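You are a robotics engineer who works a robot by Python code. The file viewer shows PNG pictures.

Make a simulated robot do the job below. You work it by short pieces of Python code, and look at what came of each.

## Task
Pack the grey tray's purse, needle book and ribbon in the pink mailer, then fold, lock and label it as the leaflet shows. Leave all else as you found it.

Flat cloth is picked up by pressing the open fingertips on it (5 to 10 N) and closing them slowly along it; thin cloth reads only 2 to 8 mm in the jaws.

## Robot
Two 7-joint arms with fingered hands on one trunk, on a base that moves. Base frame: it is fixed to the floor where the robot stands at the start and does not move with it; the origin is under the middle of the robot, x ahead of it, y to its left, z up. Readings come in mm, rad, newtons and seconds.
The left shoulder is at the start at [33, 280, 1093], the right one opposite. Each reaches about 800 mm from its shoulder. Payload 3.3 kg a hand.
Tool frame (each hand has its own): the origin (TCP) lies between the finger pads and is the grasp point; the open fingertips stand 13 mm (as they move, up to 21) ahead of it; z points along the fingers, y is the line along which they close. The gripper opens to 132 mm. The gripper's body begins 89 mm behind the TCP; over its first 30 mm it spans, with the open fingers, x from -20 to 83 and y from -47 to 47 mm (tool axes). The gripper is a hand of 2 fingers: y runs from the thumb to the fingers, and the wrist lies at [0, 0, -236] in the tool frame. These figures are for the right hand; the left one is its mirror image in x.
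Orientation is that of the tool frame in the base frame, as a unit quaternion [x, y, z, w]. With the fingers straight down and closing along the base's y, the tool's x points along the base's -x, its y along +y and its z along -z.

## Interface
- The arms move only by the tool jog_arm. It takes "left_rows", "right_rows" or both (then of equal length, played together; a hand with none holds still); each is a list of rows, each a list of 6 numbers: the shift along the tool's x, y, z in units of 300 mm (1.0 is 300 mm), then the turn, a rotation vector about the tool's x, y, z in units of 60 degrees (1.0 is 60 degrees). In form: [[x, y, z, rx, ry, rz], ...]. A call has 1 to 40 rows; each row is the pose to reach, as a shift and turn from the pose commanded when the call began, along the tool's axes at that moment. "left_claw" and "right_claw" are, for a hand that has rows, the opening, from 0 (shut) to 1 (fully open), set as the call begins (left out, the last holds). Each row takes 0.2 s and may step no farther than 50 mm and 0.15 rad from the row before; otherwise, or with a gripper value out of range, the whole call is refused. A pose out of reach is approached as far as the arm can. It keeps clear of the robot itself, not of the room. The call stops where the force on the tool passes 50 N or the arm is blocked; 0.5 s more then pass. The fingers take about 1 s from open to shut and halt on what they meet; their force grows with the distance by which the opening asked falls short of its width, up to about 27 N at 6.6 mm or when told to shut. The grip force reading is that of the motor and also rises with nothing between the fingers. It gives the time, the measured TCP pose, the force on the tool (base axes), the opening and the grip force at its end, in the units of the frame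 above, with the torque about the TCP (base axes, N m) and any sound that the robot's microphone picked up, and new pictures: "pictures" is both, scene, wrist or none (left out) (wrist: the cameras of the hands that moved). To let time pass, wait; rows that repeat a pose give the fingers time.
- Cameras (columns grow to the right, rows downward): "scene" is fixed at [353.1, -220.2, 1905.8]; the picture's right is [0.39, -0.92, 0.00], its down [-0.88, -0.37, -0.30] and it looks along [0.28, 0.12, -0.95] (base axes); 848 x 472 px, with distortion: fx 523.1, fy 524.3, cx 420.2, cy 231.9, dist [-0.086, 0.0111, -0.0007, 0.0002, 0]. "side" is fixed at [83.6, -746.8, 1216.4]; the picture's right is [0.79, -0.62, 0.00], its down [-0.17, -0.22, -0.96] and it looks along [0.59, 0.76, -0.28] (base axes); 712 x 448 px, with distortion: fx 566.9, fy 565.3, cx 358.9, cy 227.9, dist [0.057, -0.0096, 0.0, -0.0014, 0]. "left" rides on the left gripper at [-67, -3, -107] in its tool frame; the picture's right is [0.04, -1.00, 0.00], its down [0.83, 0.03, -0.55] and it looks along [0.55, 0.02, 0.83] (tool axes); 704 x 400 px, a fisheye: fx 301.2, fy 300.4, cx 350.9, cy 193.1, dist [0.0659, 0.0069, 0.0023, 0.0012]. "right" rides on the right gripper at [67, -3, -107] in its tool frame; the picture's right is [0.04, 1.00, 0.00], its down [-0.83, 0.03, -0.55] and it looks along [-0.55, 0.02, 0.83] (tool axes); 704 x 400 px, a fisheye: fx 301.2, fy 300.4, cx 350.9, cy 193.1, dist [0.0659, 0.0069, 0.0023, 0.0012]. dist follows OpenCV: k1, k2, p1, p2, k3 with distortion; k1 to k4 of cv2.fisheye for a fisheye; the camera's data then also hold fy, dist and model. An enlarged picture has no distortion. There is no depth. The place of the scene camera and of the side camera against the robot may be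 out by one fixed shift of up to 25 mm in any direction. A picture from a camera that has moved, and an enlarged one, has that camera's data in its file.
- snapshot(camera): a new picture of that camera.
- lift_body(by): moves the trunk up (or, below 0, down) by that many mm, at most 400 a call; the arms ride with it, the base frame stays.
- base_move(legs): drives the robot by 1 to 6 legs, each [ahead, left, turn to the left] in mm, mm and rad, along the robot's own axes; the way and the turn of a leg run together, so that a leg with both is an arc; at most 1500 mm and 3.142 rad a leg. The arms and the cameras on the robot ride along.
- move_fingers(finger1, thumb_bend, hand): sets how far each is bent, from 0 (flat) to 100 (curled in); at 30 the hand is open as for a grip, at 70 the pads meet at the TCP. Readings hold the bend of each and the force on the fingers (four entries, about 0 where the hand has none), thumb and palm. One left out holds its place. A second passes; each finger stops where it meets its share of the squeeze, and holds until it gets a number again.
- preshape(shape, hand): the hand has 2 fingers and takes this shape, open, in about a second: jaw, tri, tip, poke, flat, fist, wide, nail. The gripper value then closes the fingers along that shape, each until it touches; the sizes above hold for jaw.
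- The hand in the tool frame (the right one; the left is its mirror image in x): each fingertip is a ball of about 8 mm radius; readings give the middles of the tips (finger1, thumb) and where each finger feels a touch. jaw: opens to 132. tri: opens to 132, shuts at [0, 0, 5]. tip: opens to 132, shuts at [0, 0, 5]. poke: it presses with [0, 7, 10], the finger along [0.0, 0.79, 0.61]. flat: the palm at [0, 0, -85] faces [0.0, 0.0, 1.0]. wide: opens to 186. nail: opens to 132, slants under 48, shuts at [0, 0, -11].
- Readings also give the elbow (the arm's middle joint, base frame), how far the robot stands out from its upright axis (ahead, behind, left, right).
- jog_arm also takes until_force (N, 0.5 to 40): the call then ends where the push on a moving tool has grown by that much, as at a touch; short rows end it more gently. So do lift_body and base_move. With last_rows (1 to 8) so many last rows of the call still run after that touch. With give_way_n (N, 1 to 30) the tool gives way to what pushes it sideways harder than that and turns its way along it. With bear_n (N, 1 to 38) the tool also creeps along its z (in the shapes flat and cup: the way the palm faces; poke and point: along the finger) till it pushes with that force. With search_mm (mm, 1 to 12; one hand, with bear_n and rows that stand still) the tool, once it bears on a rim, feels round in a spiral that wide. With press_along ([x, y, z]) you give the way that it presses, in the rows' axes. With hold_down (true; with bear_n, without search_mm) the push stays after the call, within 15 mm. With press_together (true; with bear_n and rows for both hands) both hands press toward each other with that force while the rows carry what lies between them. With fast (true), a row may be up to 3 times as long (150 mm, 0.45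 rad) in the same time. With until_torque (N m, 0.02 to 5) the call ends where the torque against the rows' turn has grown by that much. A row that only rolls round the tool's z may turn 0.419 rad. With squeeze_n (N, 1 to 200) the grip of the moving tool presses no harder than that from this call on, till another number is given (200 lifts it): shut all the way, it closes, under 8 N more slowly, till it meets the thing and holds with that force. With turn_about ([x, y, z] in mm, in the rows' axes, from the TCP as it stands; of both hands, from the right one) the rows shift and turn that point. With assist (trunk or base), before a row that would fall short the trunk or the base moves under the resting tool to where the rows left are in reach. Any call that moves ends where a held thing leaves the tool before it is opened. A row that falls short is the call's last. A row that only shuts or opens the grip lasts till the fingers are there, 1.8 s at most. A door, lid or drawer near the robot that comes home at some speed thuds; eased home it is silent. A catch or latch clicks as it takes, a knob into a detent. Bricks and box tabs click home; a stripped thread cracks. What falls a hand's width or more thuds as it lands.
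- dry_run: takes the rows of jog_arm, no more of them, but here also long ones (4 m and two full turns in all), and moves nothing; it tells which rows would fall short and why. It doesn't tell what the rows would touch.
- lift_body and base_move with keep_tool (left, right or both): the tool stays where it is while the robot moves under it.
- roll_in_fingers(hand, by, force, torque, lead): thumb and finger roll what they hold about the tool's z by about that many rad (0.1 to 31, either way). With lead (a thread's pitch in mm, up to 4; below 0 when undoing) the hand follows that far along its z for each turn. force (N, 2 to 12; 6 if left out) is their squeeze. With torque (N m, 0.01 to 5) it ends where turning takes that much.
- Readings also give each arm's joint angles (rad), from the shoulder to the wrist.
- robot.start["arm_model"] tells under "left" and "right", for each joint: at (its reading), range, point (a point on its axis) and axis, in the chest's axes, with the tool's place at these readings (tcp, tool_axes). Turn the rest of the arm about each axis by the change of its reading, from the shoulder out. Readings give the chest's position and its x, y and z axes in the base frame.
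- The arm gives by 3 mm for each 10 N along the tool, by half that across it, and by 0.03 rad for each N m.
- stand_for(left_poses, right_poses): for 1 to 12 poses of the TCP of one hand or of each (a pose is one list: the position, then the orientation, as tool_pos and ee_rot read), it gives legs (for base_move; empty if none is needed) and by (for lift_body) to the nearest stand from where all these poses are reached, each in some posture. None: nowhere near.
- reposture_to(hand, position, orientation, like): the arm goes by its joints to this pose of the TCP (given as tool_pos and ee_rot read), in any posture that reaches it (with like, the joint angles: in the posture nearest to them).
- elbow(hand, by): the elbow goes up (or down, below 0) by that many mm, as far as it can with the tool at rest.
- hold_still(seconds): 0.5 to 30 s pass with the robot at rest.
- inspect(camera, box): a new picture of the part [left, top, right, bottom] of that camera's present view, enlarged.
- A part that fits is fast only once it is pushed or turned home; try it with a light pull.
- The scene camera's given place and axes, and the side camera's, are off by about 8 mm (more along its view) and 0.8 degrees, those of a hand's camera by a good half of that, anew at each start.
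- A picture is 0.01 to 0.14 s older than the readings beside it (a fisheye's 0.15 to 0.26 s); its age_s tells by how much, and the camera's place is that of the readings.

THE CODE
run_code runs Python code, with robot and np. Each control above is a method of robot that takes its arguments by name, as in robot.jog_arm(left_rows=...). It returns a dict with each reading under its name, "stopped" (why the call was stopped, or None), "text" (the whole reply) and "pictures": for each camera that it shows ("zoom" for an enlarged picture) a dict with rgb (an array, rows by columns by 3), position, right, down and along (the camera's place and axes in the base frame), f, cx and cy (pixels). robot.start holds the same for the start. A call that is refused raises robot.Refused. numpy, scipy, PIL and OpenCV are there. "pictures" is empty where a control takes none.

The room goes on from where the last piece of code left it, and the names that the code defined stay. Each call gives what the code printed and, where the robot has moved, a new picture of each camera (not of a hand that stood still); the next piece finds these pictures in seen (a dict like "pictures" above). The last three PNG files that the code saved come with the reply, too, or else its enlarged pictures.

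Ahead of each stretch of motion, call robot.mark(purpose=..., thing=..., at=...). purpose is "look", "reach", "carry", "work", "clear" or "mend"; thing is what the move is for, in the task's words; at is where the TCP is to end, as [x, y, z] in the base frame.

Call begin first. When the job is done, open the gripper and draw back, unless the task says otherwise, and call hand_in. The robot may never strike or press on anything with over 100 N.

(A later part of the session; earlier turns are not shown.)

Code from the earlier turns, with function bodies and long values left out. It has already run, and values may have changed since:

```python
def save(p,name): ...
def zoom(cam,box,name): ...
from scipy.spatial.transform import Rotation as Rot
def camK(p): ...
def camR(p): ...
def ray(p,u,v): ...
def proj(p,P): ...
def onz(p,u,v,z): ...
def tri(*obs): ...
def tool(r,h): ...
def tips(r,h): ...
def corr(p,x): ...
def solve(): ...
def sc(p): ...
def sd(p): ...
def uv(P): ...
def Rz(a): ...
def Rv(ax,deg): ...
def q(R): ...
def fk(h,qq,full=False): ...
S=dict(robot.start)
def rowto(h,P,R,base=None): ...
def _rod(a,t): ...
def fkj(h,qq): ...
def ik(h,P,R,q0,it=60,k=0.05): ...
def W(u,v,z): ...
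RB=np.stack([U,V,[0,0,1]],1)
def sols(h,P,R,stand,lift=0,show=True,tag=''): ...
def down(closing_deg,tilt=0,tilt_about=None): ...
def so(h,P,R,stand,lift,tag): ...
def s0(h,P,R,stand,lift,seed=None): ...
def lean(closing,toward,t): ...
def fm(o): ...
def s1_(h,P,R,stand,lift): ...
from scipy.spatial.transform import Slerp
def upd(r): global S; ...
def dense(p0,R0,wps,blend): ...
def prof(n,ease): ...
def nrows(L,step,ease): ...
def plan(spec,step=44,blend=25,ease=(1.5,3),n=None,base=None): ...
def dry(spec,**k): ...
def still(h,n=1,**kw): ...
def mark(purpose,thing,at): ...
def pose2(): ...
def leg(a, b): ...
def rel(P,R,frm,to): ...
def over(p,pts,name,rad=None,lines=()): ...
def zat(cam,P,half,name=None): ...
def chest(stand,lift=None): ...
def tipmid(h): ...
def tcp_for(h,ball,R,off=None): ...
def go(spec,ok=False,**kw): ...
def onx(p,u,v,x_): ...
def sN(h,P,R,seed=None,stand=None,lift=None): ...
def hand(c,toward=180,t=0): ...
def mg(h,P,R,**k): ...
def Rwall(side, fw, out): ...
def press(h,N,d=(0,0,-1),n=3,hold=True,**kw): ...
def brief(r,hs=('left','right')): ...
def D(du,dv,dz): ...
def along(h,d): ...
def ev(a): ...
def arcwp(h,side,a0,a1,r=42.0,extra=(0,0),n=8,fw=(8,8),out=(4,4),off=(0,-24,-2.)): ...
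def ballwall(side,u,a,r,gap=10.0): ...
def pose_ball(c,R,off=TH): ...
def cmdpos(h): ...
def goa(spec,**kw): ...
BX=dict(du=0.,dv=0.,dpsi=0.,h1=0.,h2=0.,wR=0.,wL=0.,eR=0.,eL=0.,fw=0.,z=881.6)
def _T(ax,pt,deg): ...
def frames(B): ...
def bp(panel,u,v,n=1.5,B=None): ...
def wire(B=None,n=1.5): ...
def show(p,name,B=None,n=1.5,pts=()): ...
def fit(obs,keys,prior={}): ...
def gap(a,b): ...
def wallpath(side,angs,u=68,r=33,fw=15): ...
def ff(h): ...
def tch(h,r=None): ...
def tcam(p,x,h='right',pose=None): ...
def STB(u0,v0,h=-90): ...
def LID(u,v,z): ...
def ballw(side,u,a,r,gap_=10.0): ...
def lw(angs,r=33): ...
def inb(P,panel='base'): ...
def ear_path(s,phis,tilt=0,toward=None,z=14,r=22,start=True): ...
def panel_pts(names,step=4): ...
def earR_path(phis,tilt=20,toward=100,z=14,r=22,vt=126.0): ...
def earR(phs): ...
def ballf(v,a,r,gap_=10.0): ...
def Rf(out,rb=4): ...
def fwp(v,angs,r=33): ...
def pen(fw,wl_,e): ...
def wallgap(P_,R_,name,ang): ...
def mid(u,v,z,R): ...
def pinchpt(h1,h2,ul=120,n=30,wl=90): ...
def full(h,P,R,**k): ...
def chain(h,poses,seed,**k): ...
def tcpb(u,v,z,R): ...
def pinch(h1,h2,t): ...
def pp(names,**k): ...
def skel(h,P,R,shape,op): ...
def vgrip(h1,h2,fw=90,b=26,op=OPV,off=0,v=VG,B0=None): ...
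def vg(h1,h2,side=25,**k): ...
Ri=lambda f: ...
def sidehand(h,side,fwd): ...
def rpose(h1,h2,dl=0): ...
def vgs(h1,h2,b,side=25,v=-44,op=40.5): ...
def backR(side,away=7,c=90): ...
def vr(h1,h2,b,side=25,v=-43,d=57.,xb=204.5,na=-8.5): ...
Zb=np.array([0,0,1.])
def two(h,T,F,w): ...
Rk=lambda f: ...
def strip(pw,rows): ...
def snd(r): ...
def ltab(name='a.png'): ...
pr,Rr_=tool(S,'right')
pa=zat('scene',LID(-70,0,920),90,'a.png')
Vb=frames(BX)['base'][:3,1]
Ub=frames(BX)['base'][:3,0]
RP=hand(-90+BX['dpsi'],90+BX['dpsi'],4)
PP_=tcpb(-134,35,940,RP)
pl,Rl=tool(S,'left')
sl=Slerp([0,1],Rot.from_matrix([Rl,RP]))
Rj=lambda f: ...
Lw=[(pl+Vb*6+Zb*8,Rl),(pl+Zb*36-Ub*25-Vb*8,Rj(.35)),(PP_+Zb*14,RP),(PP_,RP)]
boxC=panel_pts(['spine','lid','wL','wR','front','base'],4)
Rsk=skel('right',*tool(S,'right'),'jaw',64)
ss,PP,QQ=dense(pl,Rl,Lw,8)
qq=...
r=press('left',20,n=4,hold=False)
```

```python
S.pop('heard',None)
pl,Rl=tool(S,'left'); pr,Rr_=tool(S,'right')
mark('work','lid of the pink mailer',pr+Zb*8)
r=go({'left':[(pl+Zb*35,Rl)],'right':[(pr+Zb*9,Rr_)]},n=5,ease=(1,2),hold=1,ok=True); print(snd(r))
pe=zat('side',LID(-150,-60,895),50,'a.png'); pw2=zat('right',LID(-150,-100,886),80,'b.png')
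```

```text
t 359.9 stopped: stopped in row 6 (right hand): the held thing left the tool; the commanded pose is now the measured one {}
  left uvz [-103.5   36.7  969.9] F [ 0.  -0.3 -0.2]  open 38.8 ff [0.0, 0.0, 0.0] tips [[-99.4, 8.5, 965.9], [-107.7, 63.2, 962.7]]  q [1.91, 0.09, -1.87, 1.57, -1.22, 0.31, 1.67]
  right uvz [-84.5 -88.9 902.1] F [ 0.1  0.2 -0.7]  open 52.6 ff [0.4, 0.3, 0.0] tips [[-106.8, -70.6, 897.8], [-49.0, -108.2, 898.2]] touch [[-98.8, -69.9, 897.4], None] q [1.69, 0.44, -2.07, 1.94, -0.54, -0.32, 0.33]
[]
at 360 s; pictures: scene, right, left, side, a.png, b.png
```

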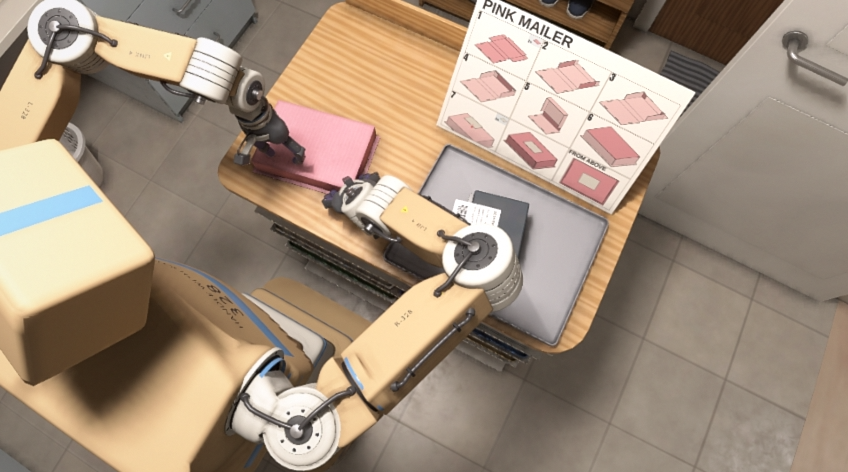

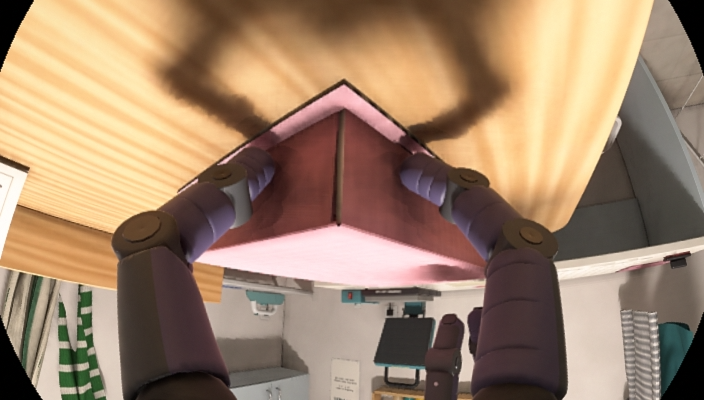

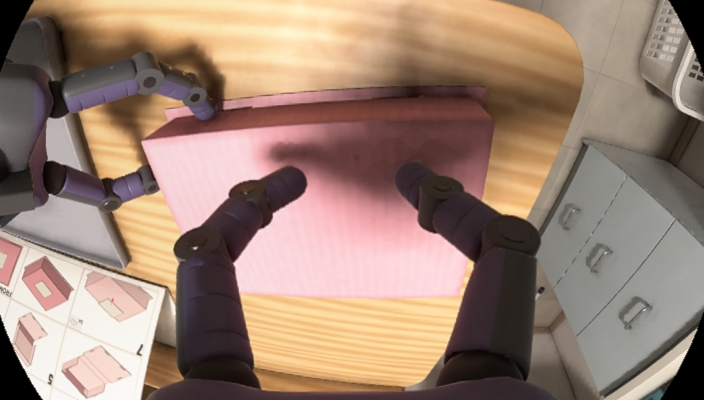

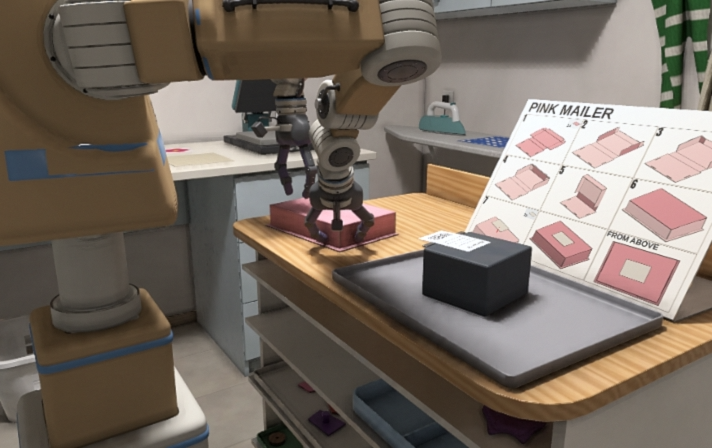

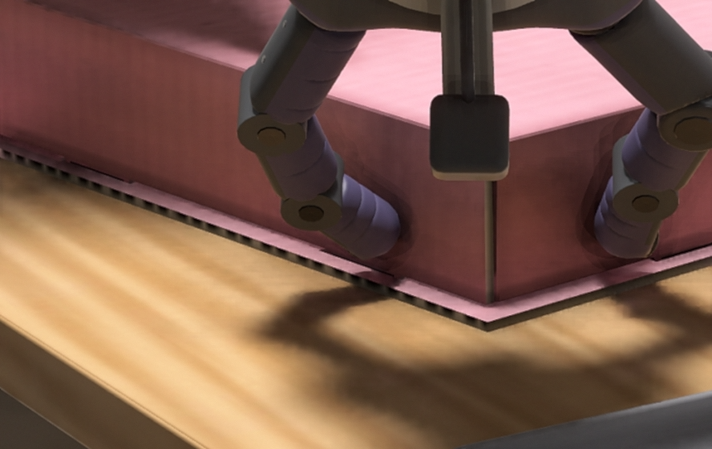

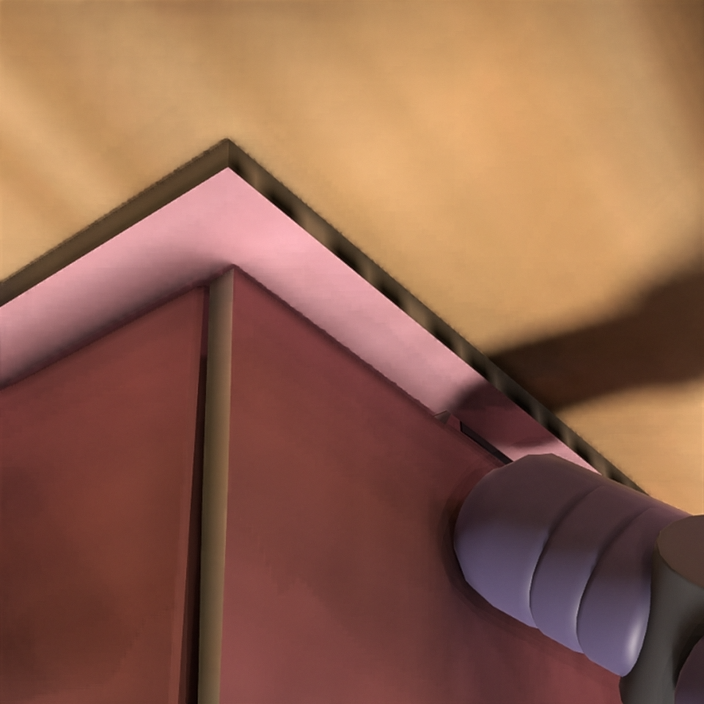

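```python
pL=zat('side',np.array([695,-185,958.]),50,'a.png'); zoom('scene',[435,85,635,215],'b.png'); zoom('side',[460,170,712,320],'c.png')
```

```text
at 360 s; pictures: a.png, b.png, c.png
```

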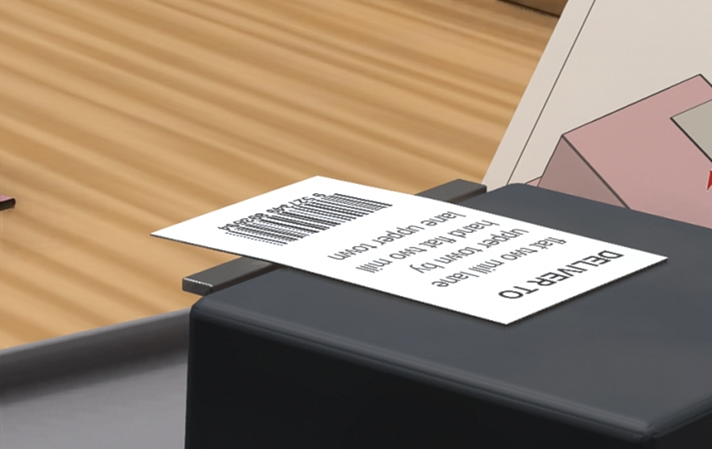

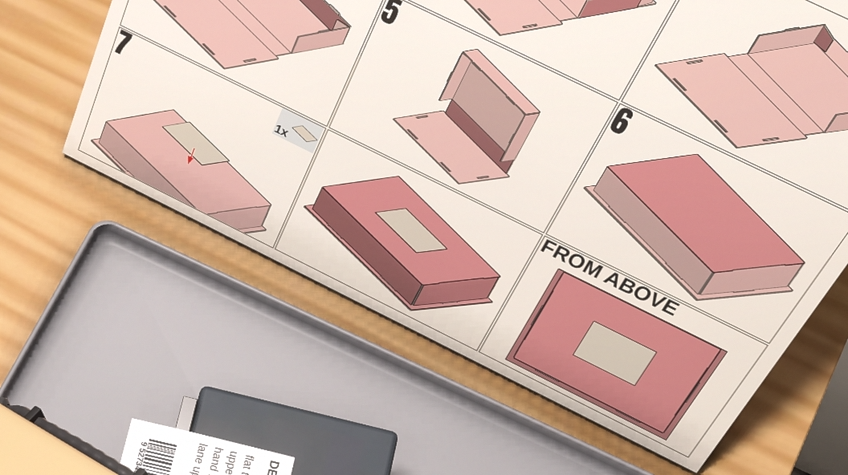

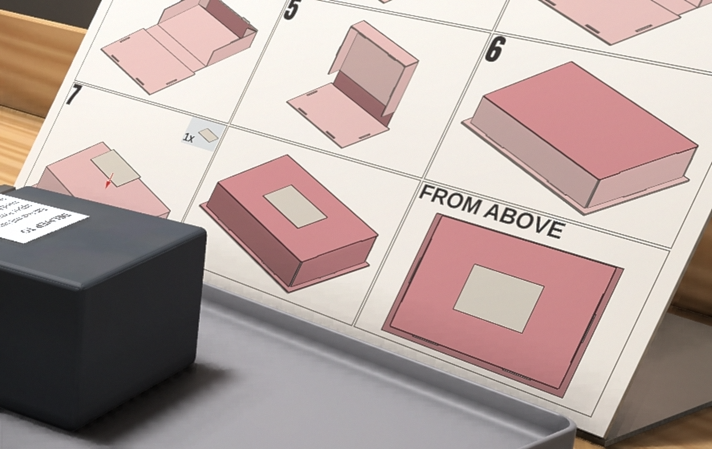

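```python
LC=[onz(pL,*a,960.3) for a in[(318,176),(668,258),(506,324),(150,235)]]; print(np.round(LC,1).tolist())
LC0=np.array([(712.4,-154.5,960.3),(726,-244.2,960.3),(665.8,-252.8,960.3),(652.7,-162.6,960.3)])
el=(LC0[0]+LC0[3]-LC0[1]-LC0[2])/2; print('len',np.linalg.norm(el)); el/=np.linalg.norm(el); ew=np.cross(el,Zb)
Lend=(LC0[0]+LC0[3])/2; PIN=Lend-el*12; print(PIN,uv(PIN),el,ew)
def labR(psi,pitch):
    "left hand, finger above and thumb below, pointing at the label; psi swings the wrist toward the robot"
    d=Rv(Zb,psi)@(-el); z=d*np.cos(np.radians(pitch))-Zb*np.sin(np.radians(pitch)); y=d*np.sin(np.radians(pitch))+Zb*np.cos(np.radians(pitch)); return np.column_stack([np.cross(y,z),y,z])
print(np.round(RB.T@labR(25,15),2))
for su,sv,lift in[(-500,-35,131),(-500,-120,131),(-500,-200,131),(-500,-120,40),(-540,-200,131)]:
    o=[]
    for psi,pt in[(0,15),(20,15),(40,15),(20,25)]:
        R=labR(psi,pt); o.append(f'{psi}/{pt} '+mg('left',PIN-R[:,2]*5,R,stand=STB(su,sv,-1),lift=lift))
    R=labR(20,25); o.append('place '+mg('left',LID(-76,33,962),R,stand=STB(su,sv,-1),lift=lift))
    o.append('Rpress '+mg('right',LID(-76,-35,940),hand(180+12,-90+12,30),stand=STB(su,sv,-1),lift=lift)+' '+mg('right',LID(-76,20,940),hand(180+12,-90+12,30),stand=STB(su,sv,-1),lift=lift))
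    print(su,sv,lift,o)
pa=zat('scene',LID(-70,0,920),90,'a.png')
```

```text
[[710.4, -156.5, 960.3], [726.3, -243.0, 960.3], [666.3, -251.4, 960.3], [649.9, -165.6, 960.3]]
len 90.93527918250429
[ 684.3 -170.4  960.3] [ -47.7 -328.3  960.3] [-0.1  1.   0. ] [ 1.   0.1 -0. ]
[[ 0.8  0.2  0.6]
 [ 0.6 -0.2 -0.8]
 [ 0.   1.  -0.3]]
-500 -35 131 ['0/15 0.06(1.1)', '20/15 0.06(1.1)', '40/15 -1.38(0.9)', '20/25 0.03(1.3)', 'place 0.50(1.2)', 'Rpress 0.40(-0.5) 0.24(-0.4)']
-500 -120 131 ['0/15 0.42(1.1)', '20/15 0.39(1.1)', '40/15 0.17(1.3)', '20/25 0.36(1.4)', 'place 0.51(1.2)', 'Rpress 0.08(-0.3) -0.49(-0.1)']
-500 -200 131 ['0/15 0.69(1.1)', '20/15 0.66(1.1)', '40/15 0.42(1.1)', '20/25 0.63(1.4)', 'place 0.62(1.2)', 'Rpress -0.94(0.1) -1.81(0.0)']
-500 -120 40 ['0/15 0.48(1.3)', '20/15 0.42(1.4)', '40/15 0.20(1.7)', '20/25 0.36(1.7)', 'place 0.38(1.4)', 'Rpress 0.11(-0.2) -0.30(0.4)']
-540 -200 131 ['0/15 0.62(1.1)', '20/15 0.63(1.2)', '40/15 0.45(1.2)', '20/25 0.60(1.4)', 'place 0.78(1.2)', 'Rpress -0.56(0.2) -0.96(0.3)']
at 360 s; pictures: a.png
```

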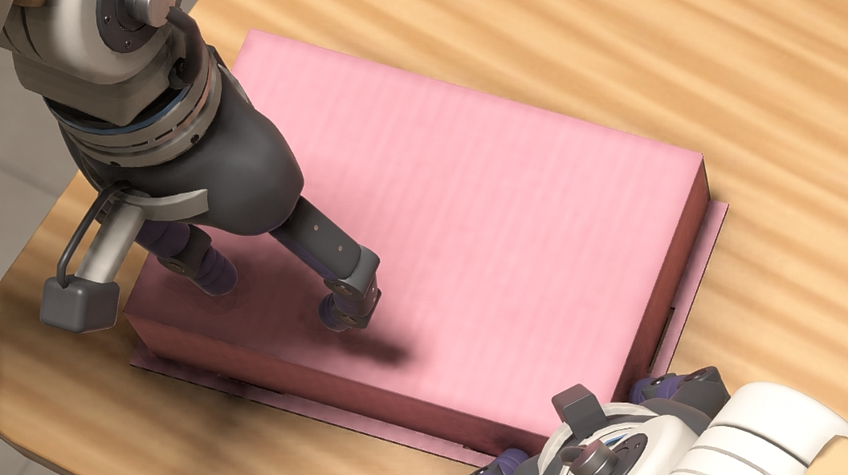

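```python
BX.update(h1=90,h2=90,fw=90,wR=90,wL=90)
obs=[(pa,(728,204),('base',0,-119.7,1.5)),(pa,(129,362),('base',-160.6,119.7,1.5)),(pa,(702,154),('spine',45,-110.5,0)),(pa,(250,30),('lid',45,111.3,-1)),(pa,(123,313),('lid',195.5,111.3,-1.2)),(pe,(488,322),('base',-160.6,-119.7,1.5))]
fit(obs,['du','dv','dpsi'])
Vb=frames(BX)['base'][:3,1]; Ub=frames(BX)['base'][:3,0]
for psi,pt in[(0,15),(10,15),(10,20),(20,18)]:
    R=labR(psi,pt); P_=PIN-R[:,2]*5
    rows=[[float(a) for a in rowto('left',p_,R)] for p_ in(P_-R[:,2]*120+Zb*20,P_)]
    print(psi,pt,robot.dry_run(left_rows=rows)['text'].split('\n')[0][:300])
pr,Rr_=tool(S,'right')
for P_,R in[(W(-200,-430,1000),Rr_),(W(-230,-300,960),Rr_),(W(-210,-400,1030),hand(140,225,10)),(W(-240,-250,930),hand(150,250,20))]:
    print(uv(P_).round(),mg('right',P_,R),robot.dry_run(right_rows=[[float(a) for a in rowto('right',P_,R)]])['text'].split('\n')[0][:200])
```

```text
{'du': 39.8, 'dv': 29.8, 'dpsi': 10.6} res mm [-0.5, 0.2, 0.3, 1.6, -0.4, 0.1, -0.1, -0.6, 1.0, -1.4, -0.3, 0.2]
0 15 left hand would fall short: row 2 (row 2: the arm would meet the other arm; short by 38.0 mm and 0.0 rad; the last pose is in reach with the trunk moved by -200.0 mm; with assist the robot looks for a place from which the rows are in reach)
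10 15 left hand would fall short: row 1, 2 (row 1: the arm would meet the other arm; short by 29.0 mm and 0.14 rad; the last pose is in reach with the trunk moved by -250.0 mm; with assist the robot looks for a place from which the rows are in reach)
10 20 left hand would fall short: row 1, 2 (row 1: the arm would meet the other arm; short by 30.0 mm and 0.14 rad; the last pose is in reach with the trunk moved by -200.0 mm; with assist the robot looks for a place from which the rows are in reach)
20 18 left hand would fall short: row 1, 2 (row 1: the arm would meet the other arm; short by 75.0 mm and 0.349 rad; no clear posture reaches the last pose from here; it does with the base 0.0 mm ahead and -100.0 to the left; with assist the robot looks for a place from which the rows are in reach)
[-200. -430. 1000.] 0.37(-0.5) every row is in reach
[-230. -300.  960.] -1.03(-0.1) right hand would fall short: row 1 (row 1: joint 3, 4 at its end (1 is at the shoulder); short by 43.0 mm and 0.0 rad; the last pose is in reach with the trunk moved by 50.0 mm; with assist the robot 
[-210. -400. 1030.] 0.09(0.2) every row is in reach
[-240. -250.  930.] -0.04(0.4) right hand would fall short: row 1 (row 1: joint 4 at its end (1 is at the shoulder); short by 10.0 mm and 0.017 rad; the last pose is in reach with the trunk moved by 50.0 mm; with assist the robot l
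at 360 s; pictures: scene, side
```

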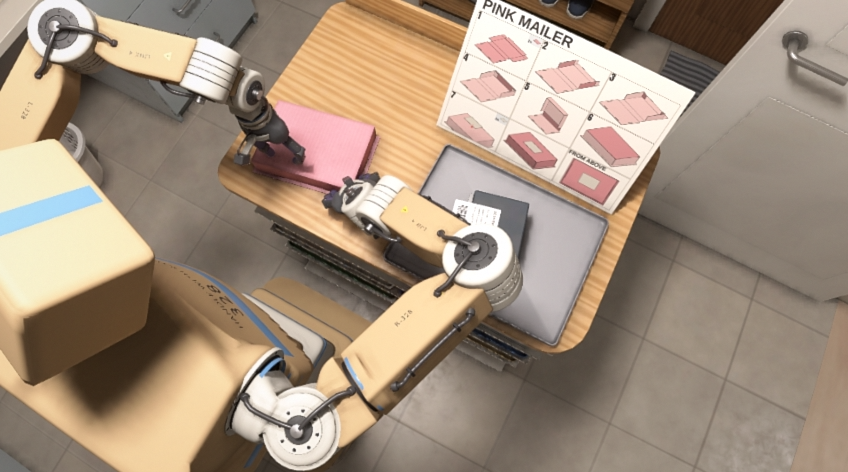

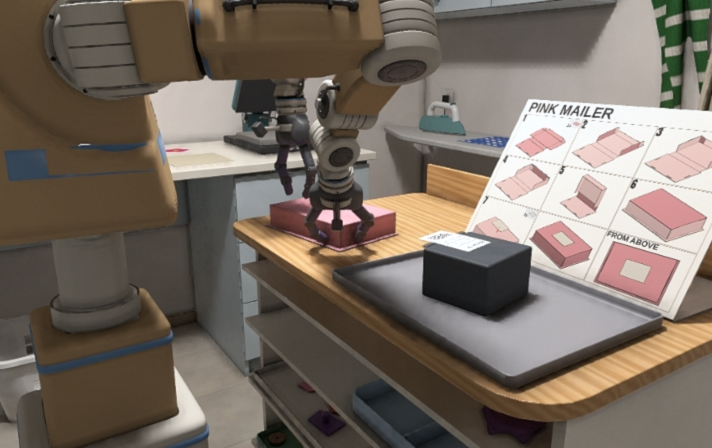

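```python
pr,Rr_=tool(S,'right'); pl,Rl=tool(S,'left')
Rw=[(pr-Rr_[:,2]*45,Rr_),(W(-170,-250,1000),Rr_),(W(-205,-410,1010),Rr_)]
for psi,pt in[(0,15),(8,15),(8,20)]:
    R=labR(psi,pt); P_=PIN-R[:,2]*5; sl=Slerp([0,1],Rot.from_matrix([Rl,R])); Rj=lambda f: sl([f]).as_matrix()[0]
    Lw=[(W(-85,-20,1010),Rj(.55)),(W(-62,-150,1005),Rj(.95)),(P_-R[:,2]*55,R),(P_,R)]
    print(psi,pt); r=dry({'left':Lw,'right':Rw},blend=20)
    print([(float(o[0])) for o in chain('left',Lw,S['left_joint angles'])],chain('left',Lw,S['left_joint angles'])[-1][1])
```

```text
0 15
16 rows: ["left hand would fall short: row 15, 16 (row 15: the arm would meet the robot's body; short by 9.0 mm and 0.0 rad; the last pose is in reach with the trunk moved by -200.0 mm; with assist the robot looks for a place from which the rows are in reach)", 'left fingertips at the last pose, as now bent (base frame): [[686.0, -179.0, 986.0], [684.0, -163.0, 932.0]]']
[0.63, 0.75, 0.32, 0.03] [1.1, -0.4, -1.6, 0.6, -0.1, 0.2, 1.1]
8 15
16 rows: ["left hand would fall short: row 15, 16 (row 15: the arm would meet the robot's body; short by 5.0 mm and 0.0 rad; the last pose is in reach with the trunk moved by -250.0 mm; with assist the robot looks for a place from which the rows are in reach)", 'left fingertips at the last pose, as now bent (base frame): [[688.0, -178.0, 986.0], [683.0, -163.0, 932.0]]']
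[0.57, 0.75, 0.33, 0.08] [1.0, -0.3, -1.6, 0.8, -0.0, -0.0, 1.1]
8 20
15 rows: ["left hand would fall short: row 14, 15 (row 14: the arm would meet the robot's body; short by 7.0 mm and 0.0 rad; the last pose is in reach with the trunk moved by -200.0 mm; with assist the robot looks for a place from which the rows are in reach)", 'left fingertips at the last pose, as now bent (base frame): [[688.0, -181.0, 985.0], [683.0, -161.0, 933.0]]']
[0.59, 0.73, 0.31, 0.07] [1.1, -0.3, -1.6, 0.9, -0.1, -0.1, 1.1]
at 360 s; pictures: scene, side
```

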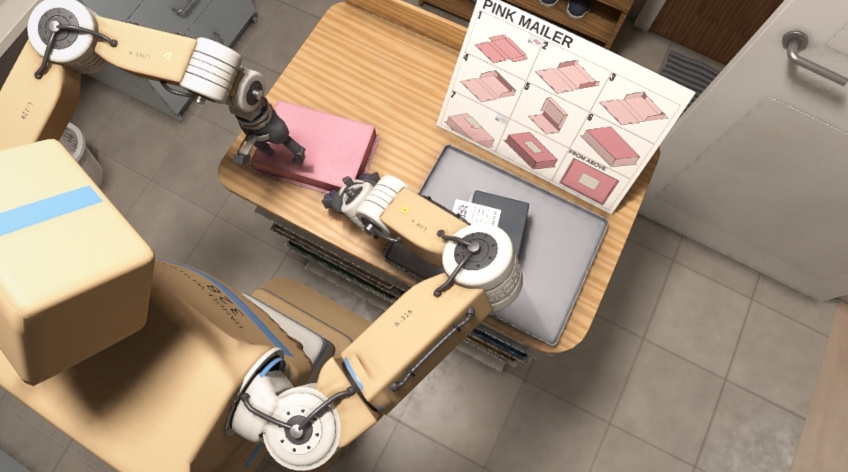

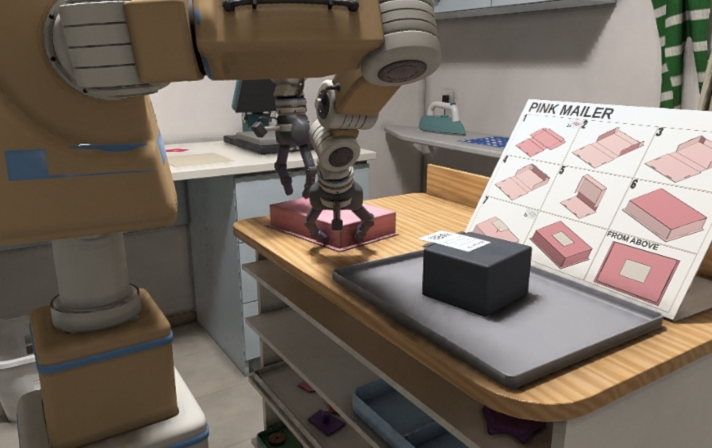

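```python
RLb=labR(6,16); PLb=PIN-RLb[:,2]*5; sh=Rz(pose2()[2])@np.array([0,-55.,0])
sl=Slerp([0,1],Rot.from_matrix([Rl,RLb])); Rj=lambda f: sl([f]).as_matrix()[0]
Ppre=PLb-RLb[:,2]*45
Lw=[(W(-88,-5,1010),Rj(.55)),(W(-62,-130,1000),Rj(.97)),(Ppre-sh,RLb)]
Rw=[(pr-Rr_[:,2]*45,Rr_),(W(-170,-230,1000),Rr_),(W(-200,-370,1010),Rr_)]
boxC=panel_pts(['spine','lid','wL','wR','front','base'],5)
for h,w,op in(('left',Lw,40),('right',Rw,62)):
    ss,PP,QQ=dense(*tool(S,h),w,15); print(h,[gap(skel(h,PP[i],Rot.from_quat(QQ[i]).as_matrix(),'jaw',op),boxC)[0] for i in np.linspace(0,len(ss)-1,14).astype(int)])
print('after drive',gap(skel('left',Ppre,RLb,'jaw',40),boxC),gap(skel('left',PLb,RLb,'jaw',40),boxC))
r=dry({'left':Lw,'right':Rw},blend=15)
```

```text
left [28.1, 31.9, 35.8, 39.8, 44.0, 48.6, 51.7, 48.1, 44.4, 41.0, 37.4, 27.7, 26.4, 33.6]
right [-1.8, 8.3, 23.2, 43.7, 66.4, 91.2, 116.2, 141.6, 166.2, 187.7, 209.8, 232.7, 256.2, 280.6]
after drive (58.4, 45, 2344) (46.3, 47, 2345)
14 rows: ['every row is in reach', 'left fingertips at the last pose, as now bent (base frame): [[682.0, -82.0, 998.0], [678.0, -66.0, 945.0]]']
at 360 s; pictures: scene, side
```

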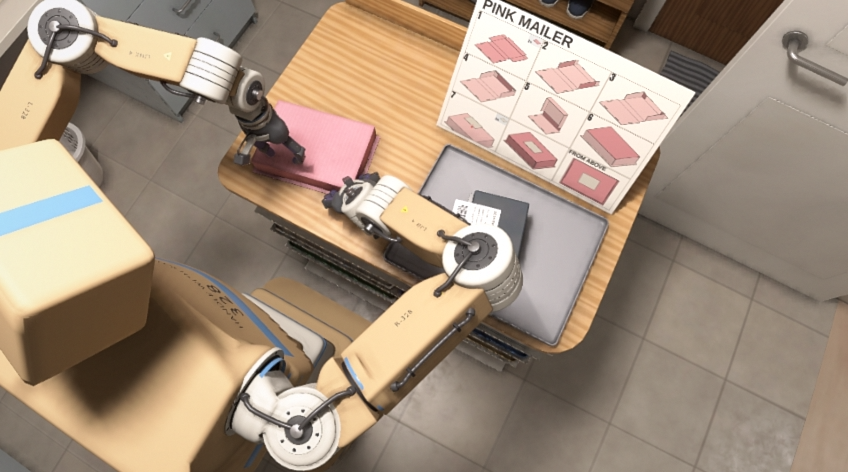

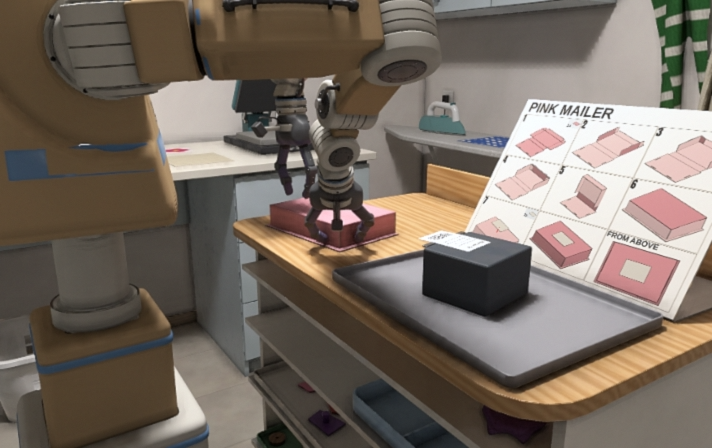

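```python
mark('reach','label',PLb)
r=goa({'left':Lw,'right':Rw},blend=15,ease=(3,3),right_claw=70/132,left_claw=30/132)
r=upd(robot.base_move(legs=[[0,-55,0]])); brief(r); print(uv(np.r_[pose2()[:2],0]),snd(r))
pL=zat('side',np.array([690,-165,960.]),55,'a.png'); pS=zat('scene',np.array([690,-175,960.]),55,'b.png')
over(pL,tips(S,'left')+[PIN],'a.png',8,[list(LC0)+[LC0[0]]]); over(pS,tips(S,'left')+[PIN],'b.png',8,[list(LC0)+[LC0[0]]])
```

```text
t 364.0 stopped: None {}
  left uvz [ -63.1 -227.3  973.1] F [0.1 0.  0.6]  open 29.7 ff [0.0, 0.0, 0.0] tips [[-59.1, -237.9, 993.8], [-63.6, -225.9, 949.5]]  q [1.15, 0.09, -1.67, 1.42, -0.02, -0.19, 1.2]
  right uvz [-199.7 -369.2 1008.9] F [0.3 0.1 0.1]  open 70.1 ff [0.0, 0.0, 0.0] tips [[-234.3, -343.9, 1005.0], [-161.9, -390.0, 1004.8]]  q [2.22, 1.67, -1.98, 2.36, -1.16, 0.28, -0.2]
t 365.1 stopped: None {}
  left uvz [ -61.7 -277.4  975.4] F [-0.4 -0.1 -0.3]  open 29.7 ff [0.1, 0.1, 0.0] tips [[-57.8, -287.8, 996.2], [-62.1, -276.1, 951.8]]  q [1.15, 0.1, -1.67, 1.43, -0.01, -0.19, 1.19]
  right uvz [-199.4 -419.  1011.1] F [ 0.  -0.5 -0.3]  open 70.1 ff [0.0, 0.0, 0.1] tips [[-233.9, -393.8, 1007.0], [-161.5, -439.9, 1007.2]]  q [2.22, 1.66, -1.97, 2.36, -1.16, 0.27, -0.19]
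[-499.6  -86.1    0. ] []
at 365 s; pictures: scene, right, left, side, a.png, b.png
```

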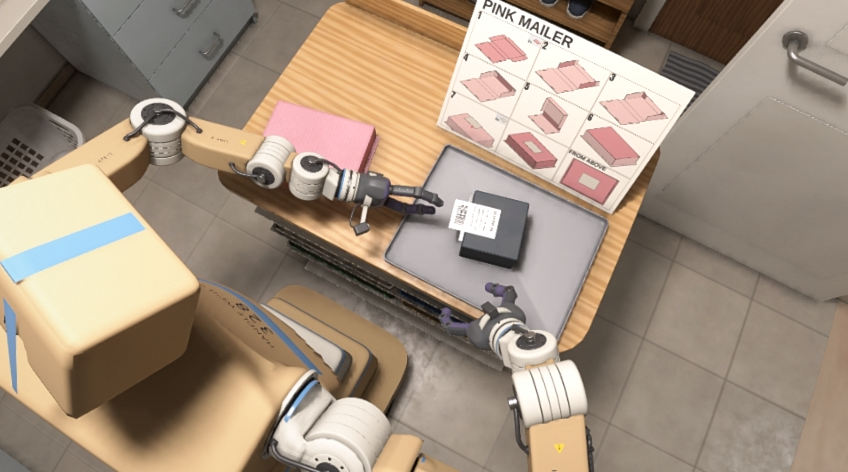

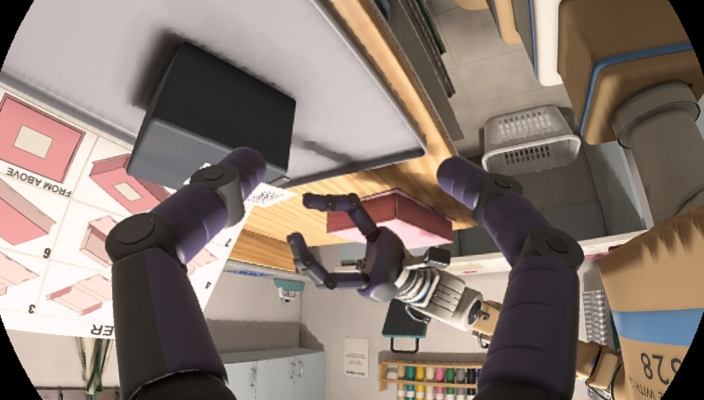

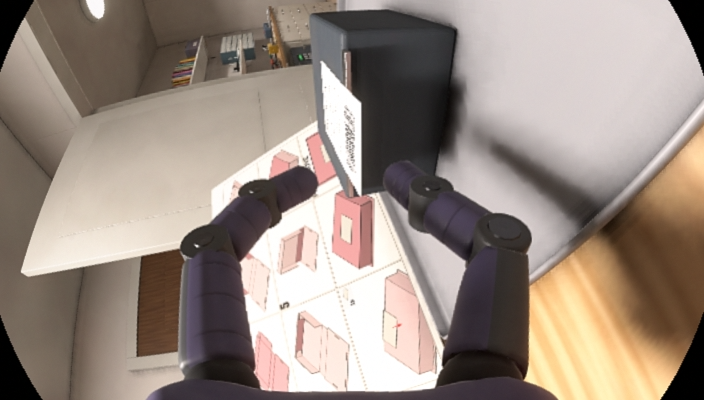

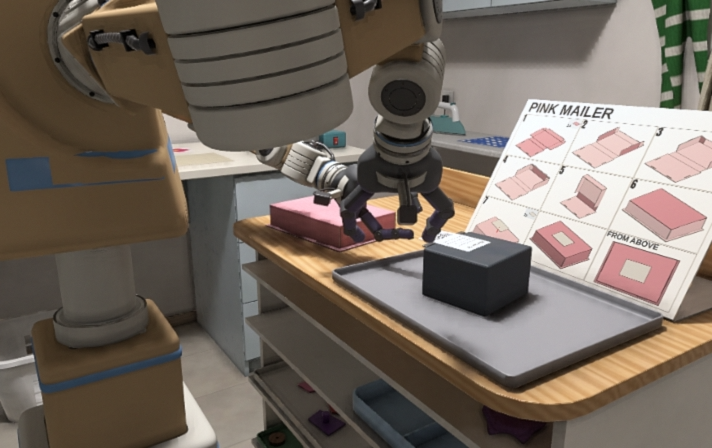

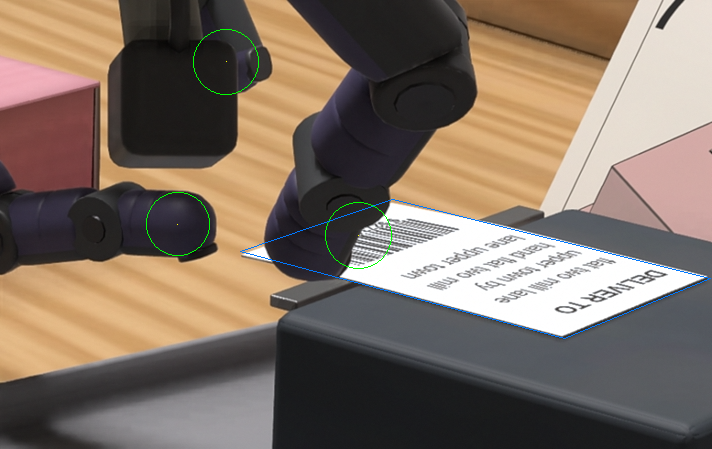

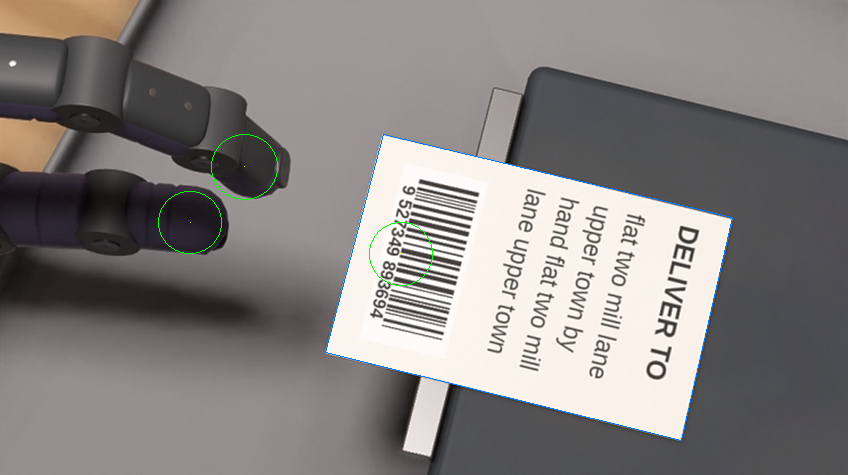

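```python
print('label corner',tri((pL,241,253),(pS,326,353)),'far corner',tri((pL,562,337),(pS,681,440)),'thumb',tri((pL,181,224),(pS,193,221)),tips(S,'left')[1].round(1))
r=goa({'left':[(PLb,RLb)]},n=6,ease=(1.5,3),until_force=4)
print([t.round(1) for t in tips(S,'left')],PIN)
pS=zat('scene',np.array([690,-175,960.]),55,'b.png'); over(pS,tips(S,'left'),'b.png',8,[list(LC0)+[LC0[0]]])
```

```text
label corner (array([ 652.7, -162.7,  959.9]), [0.1, 0.1]) far corner (array([ 665.5, -252.5,  960.6]), [0.2, 0.2]) thumb (array([ 675. , -117.7,  951.8]), [0.0, 0.0]) [ 674.3 -117.2  951.8]
t 367.4 stopped: None {}
  left uvz [ -49.2 -325.9  961.6] F [ 0.  -0.2 -0.7]  open 29.7 ff [0.0, 0.0, 0.0] tips [[-45.3, -336.4, 982.3], [-49.7, -324.6, 938.0]]  q [1.12, -0.09, -1.66, 1.14, -0.02, -0.1, 1.18]
[array([ 686. , -178.7,  982.3]), array([ 682.6, -166.5,  938. ])] [ 684.3 -170.4  960.3]
at 367 s; pictures: scene, right, left, side, b.png
```

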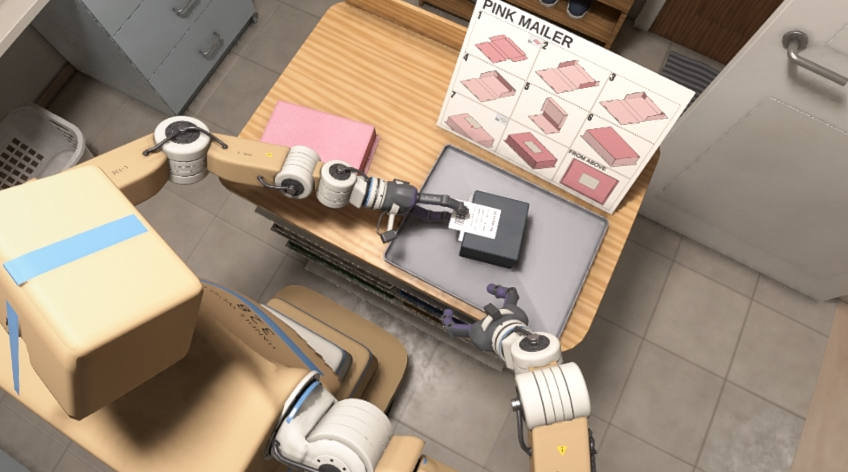

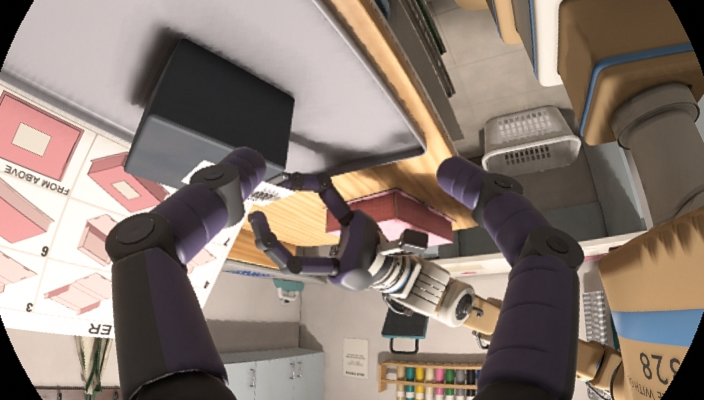

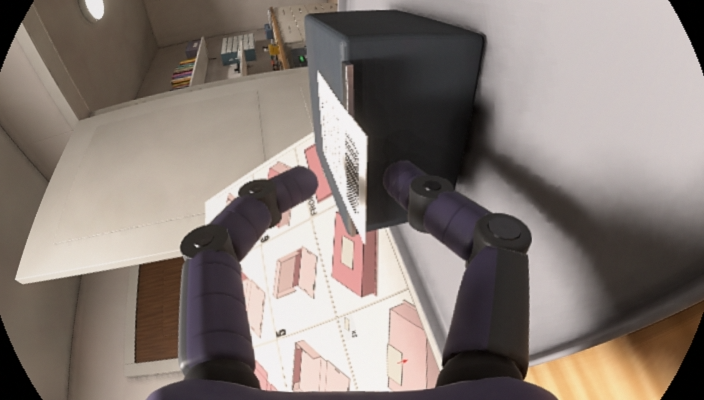

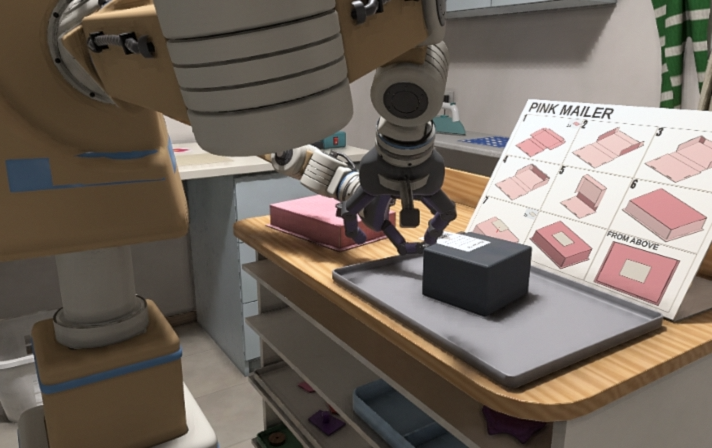

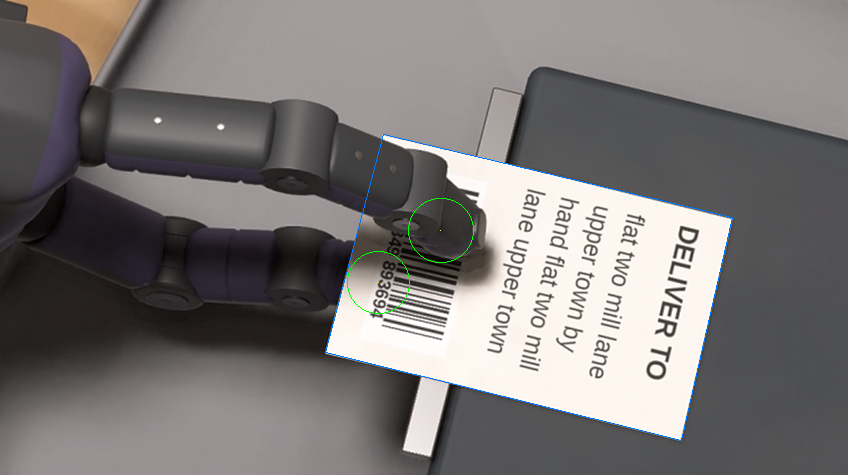

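```python
r=still('left',1,left_claw=0,squeeze_n=10); print(snd(r))
pl,Rl=tool(S,'left')
pw=zat('left',PIN-el*25,110,'a.png')
mark('carry','label',pl+el*30+Zb*30)
r=go({'left':[(pl+el*12+Zb*6,Rl),(pl+el*30+Zb*30,Rl)]},blend=6,n=7,ease=(2,1.5),until_force=8); print(snd(r))
pS=zat('scene',np.array([690,-165,975.]),55,'b.png'); pL=zat('side',np.array([690,-165,975.]),60,'c.png')
```

```text
t 369.1 stopped: None {}
  left uvz [ -49.3 -326.2  962. ] F [ 0.9 -0.7  0.5] mean [-0.09, -0.17, -0.16] open 0.0 ff [6.9, 4.7, 0.0] tips [[-46.8, -333.6, 968.0], [-48.7, -328.5, 954.8]] touch [[-48.1, -331.4, 960.8], [-48.3, -330.2, 962.3]] q [1.13, -0.09, -1.66, 1.15, -0.02, -0.1, 1.18]
[]
t 371.4 stopped: None {}
  left uvz [ -56.2 -295.2  991.8] F [ 0.6 -0.8 -0.5]  open 0.0 ff [8.7, 8.6, 0.0] tips [[-53.7, -302.6, 997.7], [-55.3, -297.2, 986.7]] touch [[-54.3, -300.2, 992.2], [-55.4, -299.0, 991.2]] q [1.19, 0.05, -1.65, 1.39, -0.06, -0.19, 1.23]
[]
at 371 s; pictures: scene, left, side, a.png, b.png, c.png
```

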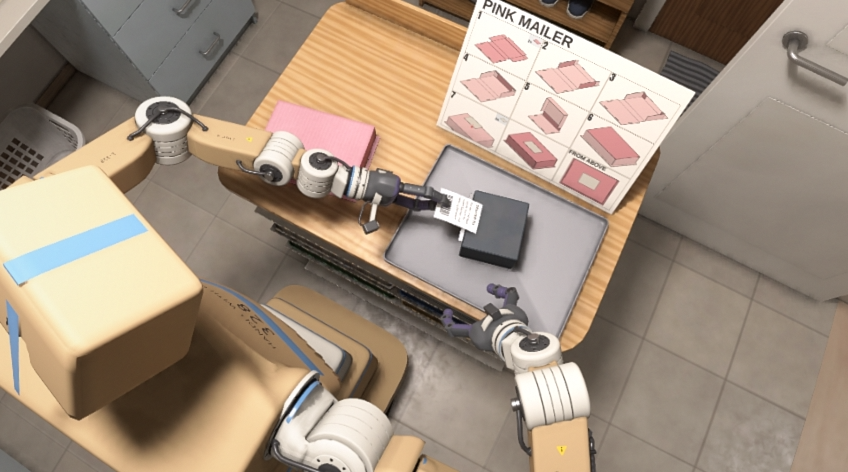

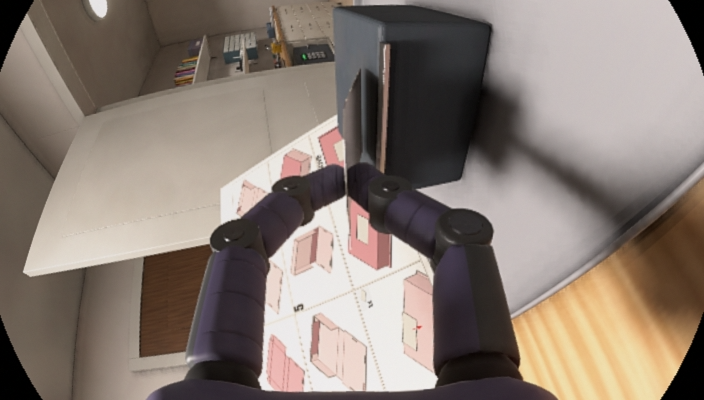

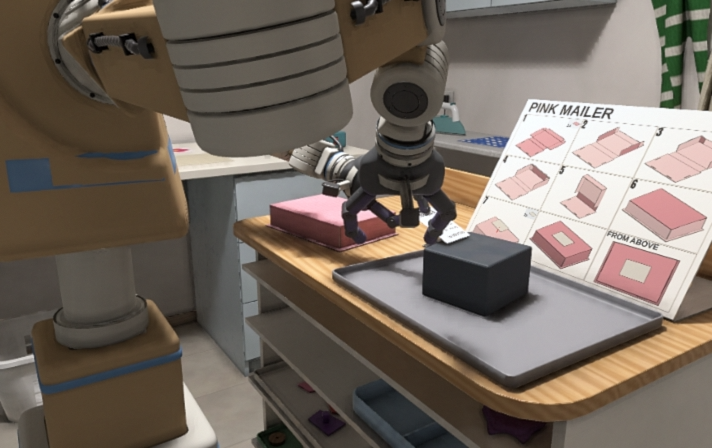

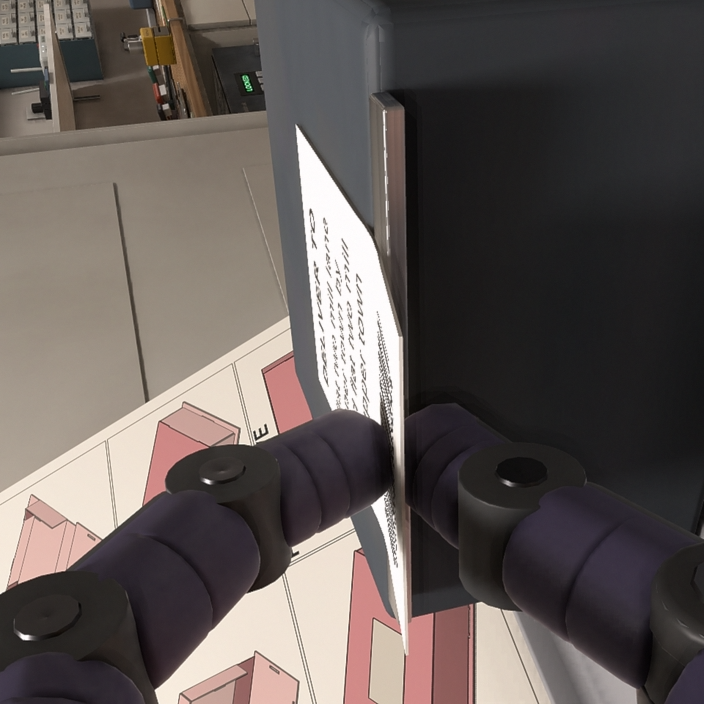

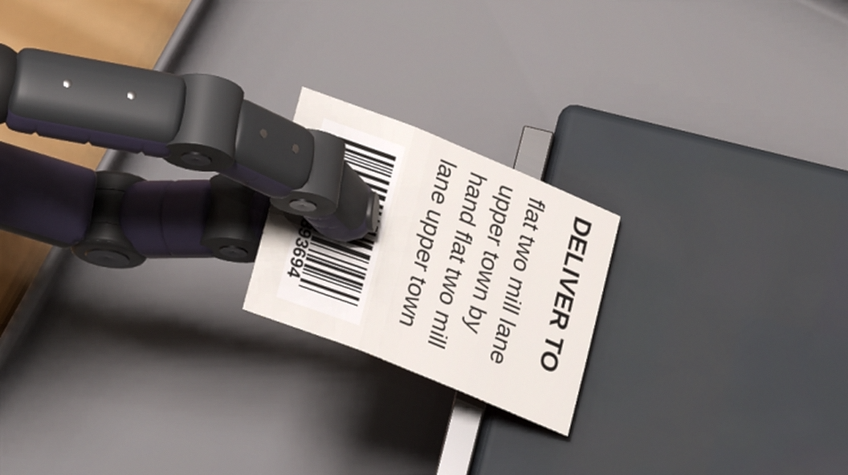

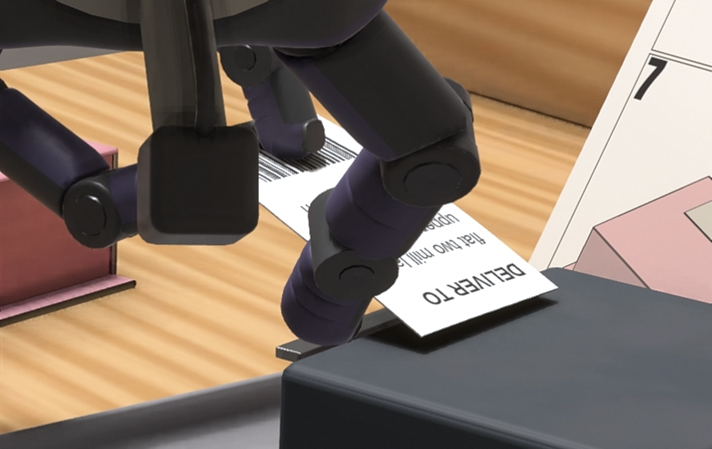

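```python
pl,Rl=tool(S,'left')
A_,ea=tri((pL,418,337),(pS,568,437)); B_,eb=tri((pL,558,288),(pS,621,216)); print(ea,eb)
At=Rl.T@(A_-pl); Bt=Rl.T@(B_-pl); print('far corners in tool',At.round(1),Bt.round(1),np.linalg.norm(A_-B_),A_.round(1),B_.round(1))
pa=zat('scene',LID(-70,0,920),90,'a.png'); show(pa,'a.png'); pb=zat('side',LID(-75,0,915),100,'b.png'); show(pb,'b.png')
for side in(35,45,55):
    R=hand(180+BX['dpsi'],-90+BX['dpsi'],side)
    print(side,[mg('right',tcpb(-75,v_,936,R),R) for v_ in(-32,0,33)])
```

```text
[0.6, 0.6] [0.3, 0.3]
far corners in tool [-37.5  -6.4  76.5] [23.  -5.3 83.3] 60.93829972364214 [ 660.2 -215.5  964.4] [ 720.5 -207.   963.6]
35 ['0.21(-0.4)', '0.11(-0.3)', '0.00(-0.1)']
45 ['0.33(-0.4)', '0.24(-0.4)', '0.13(-0.3)']
55 ['0.41(-0.4)', '0.32(-0.4)', '0.22(-0.3)']
at 371 s; pictures: a.png, b.png
```

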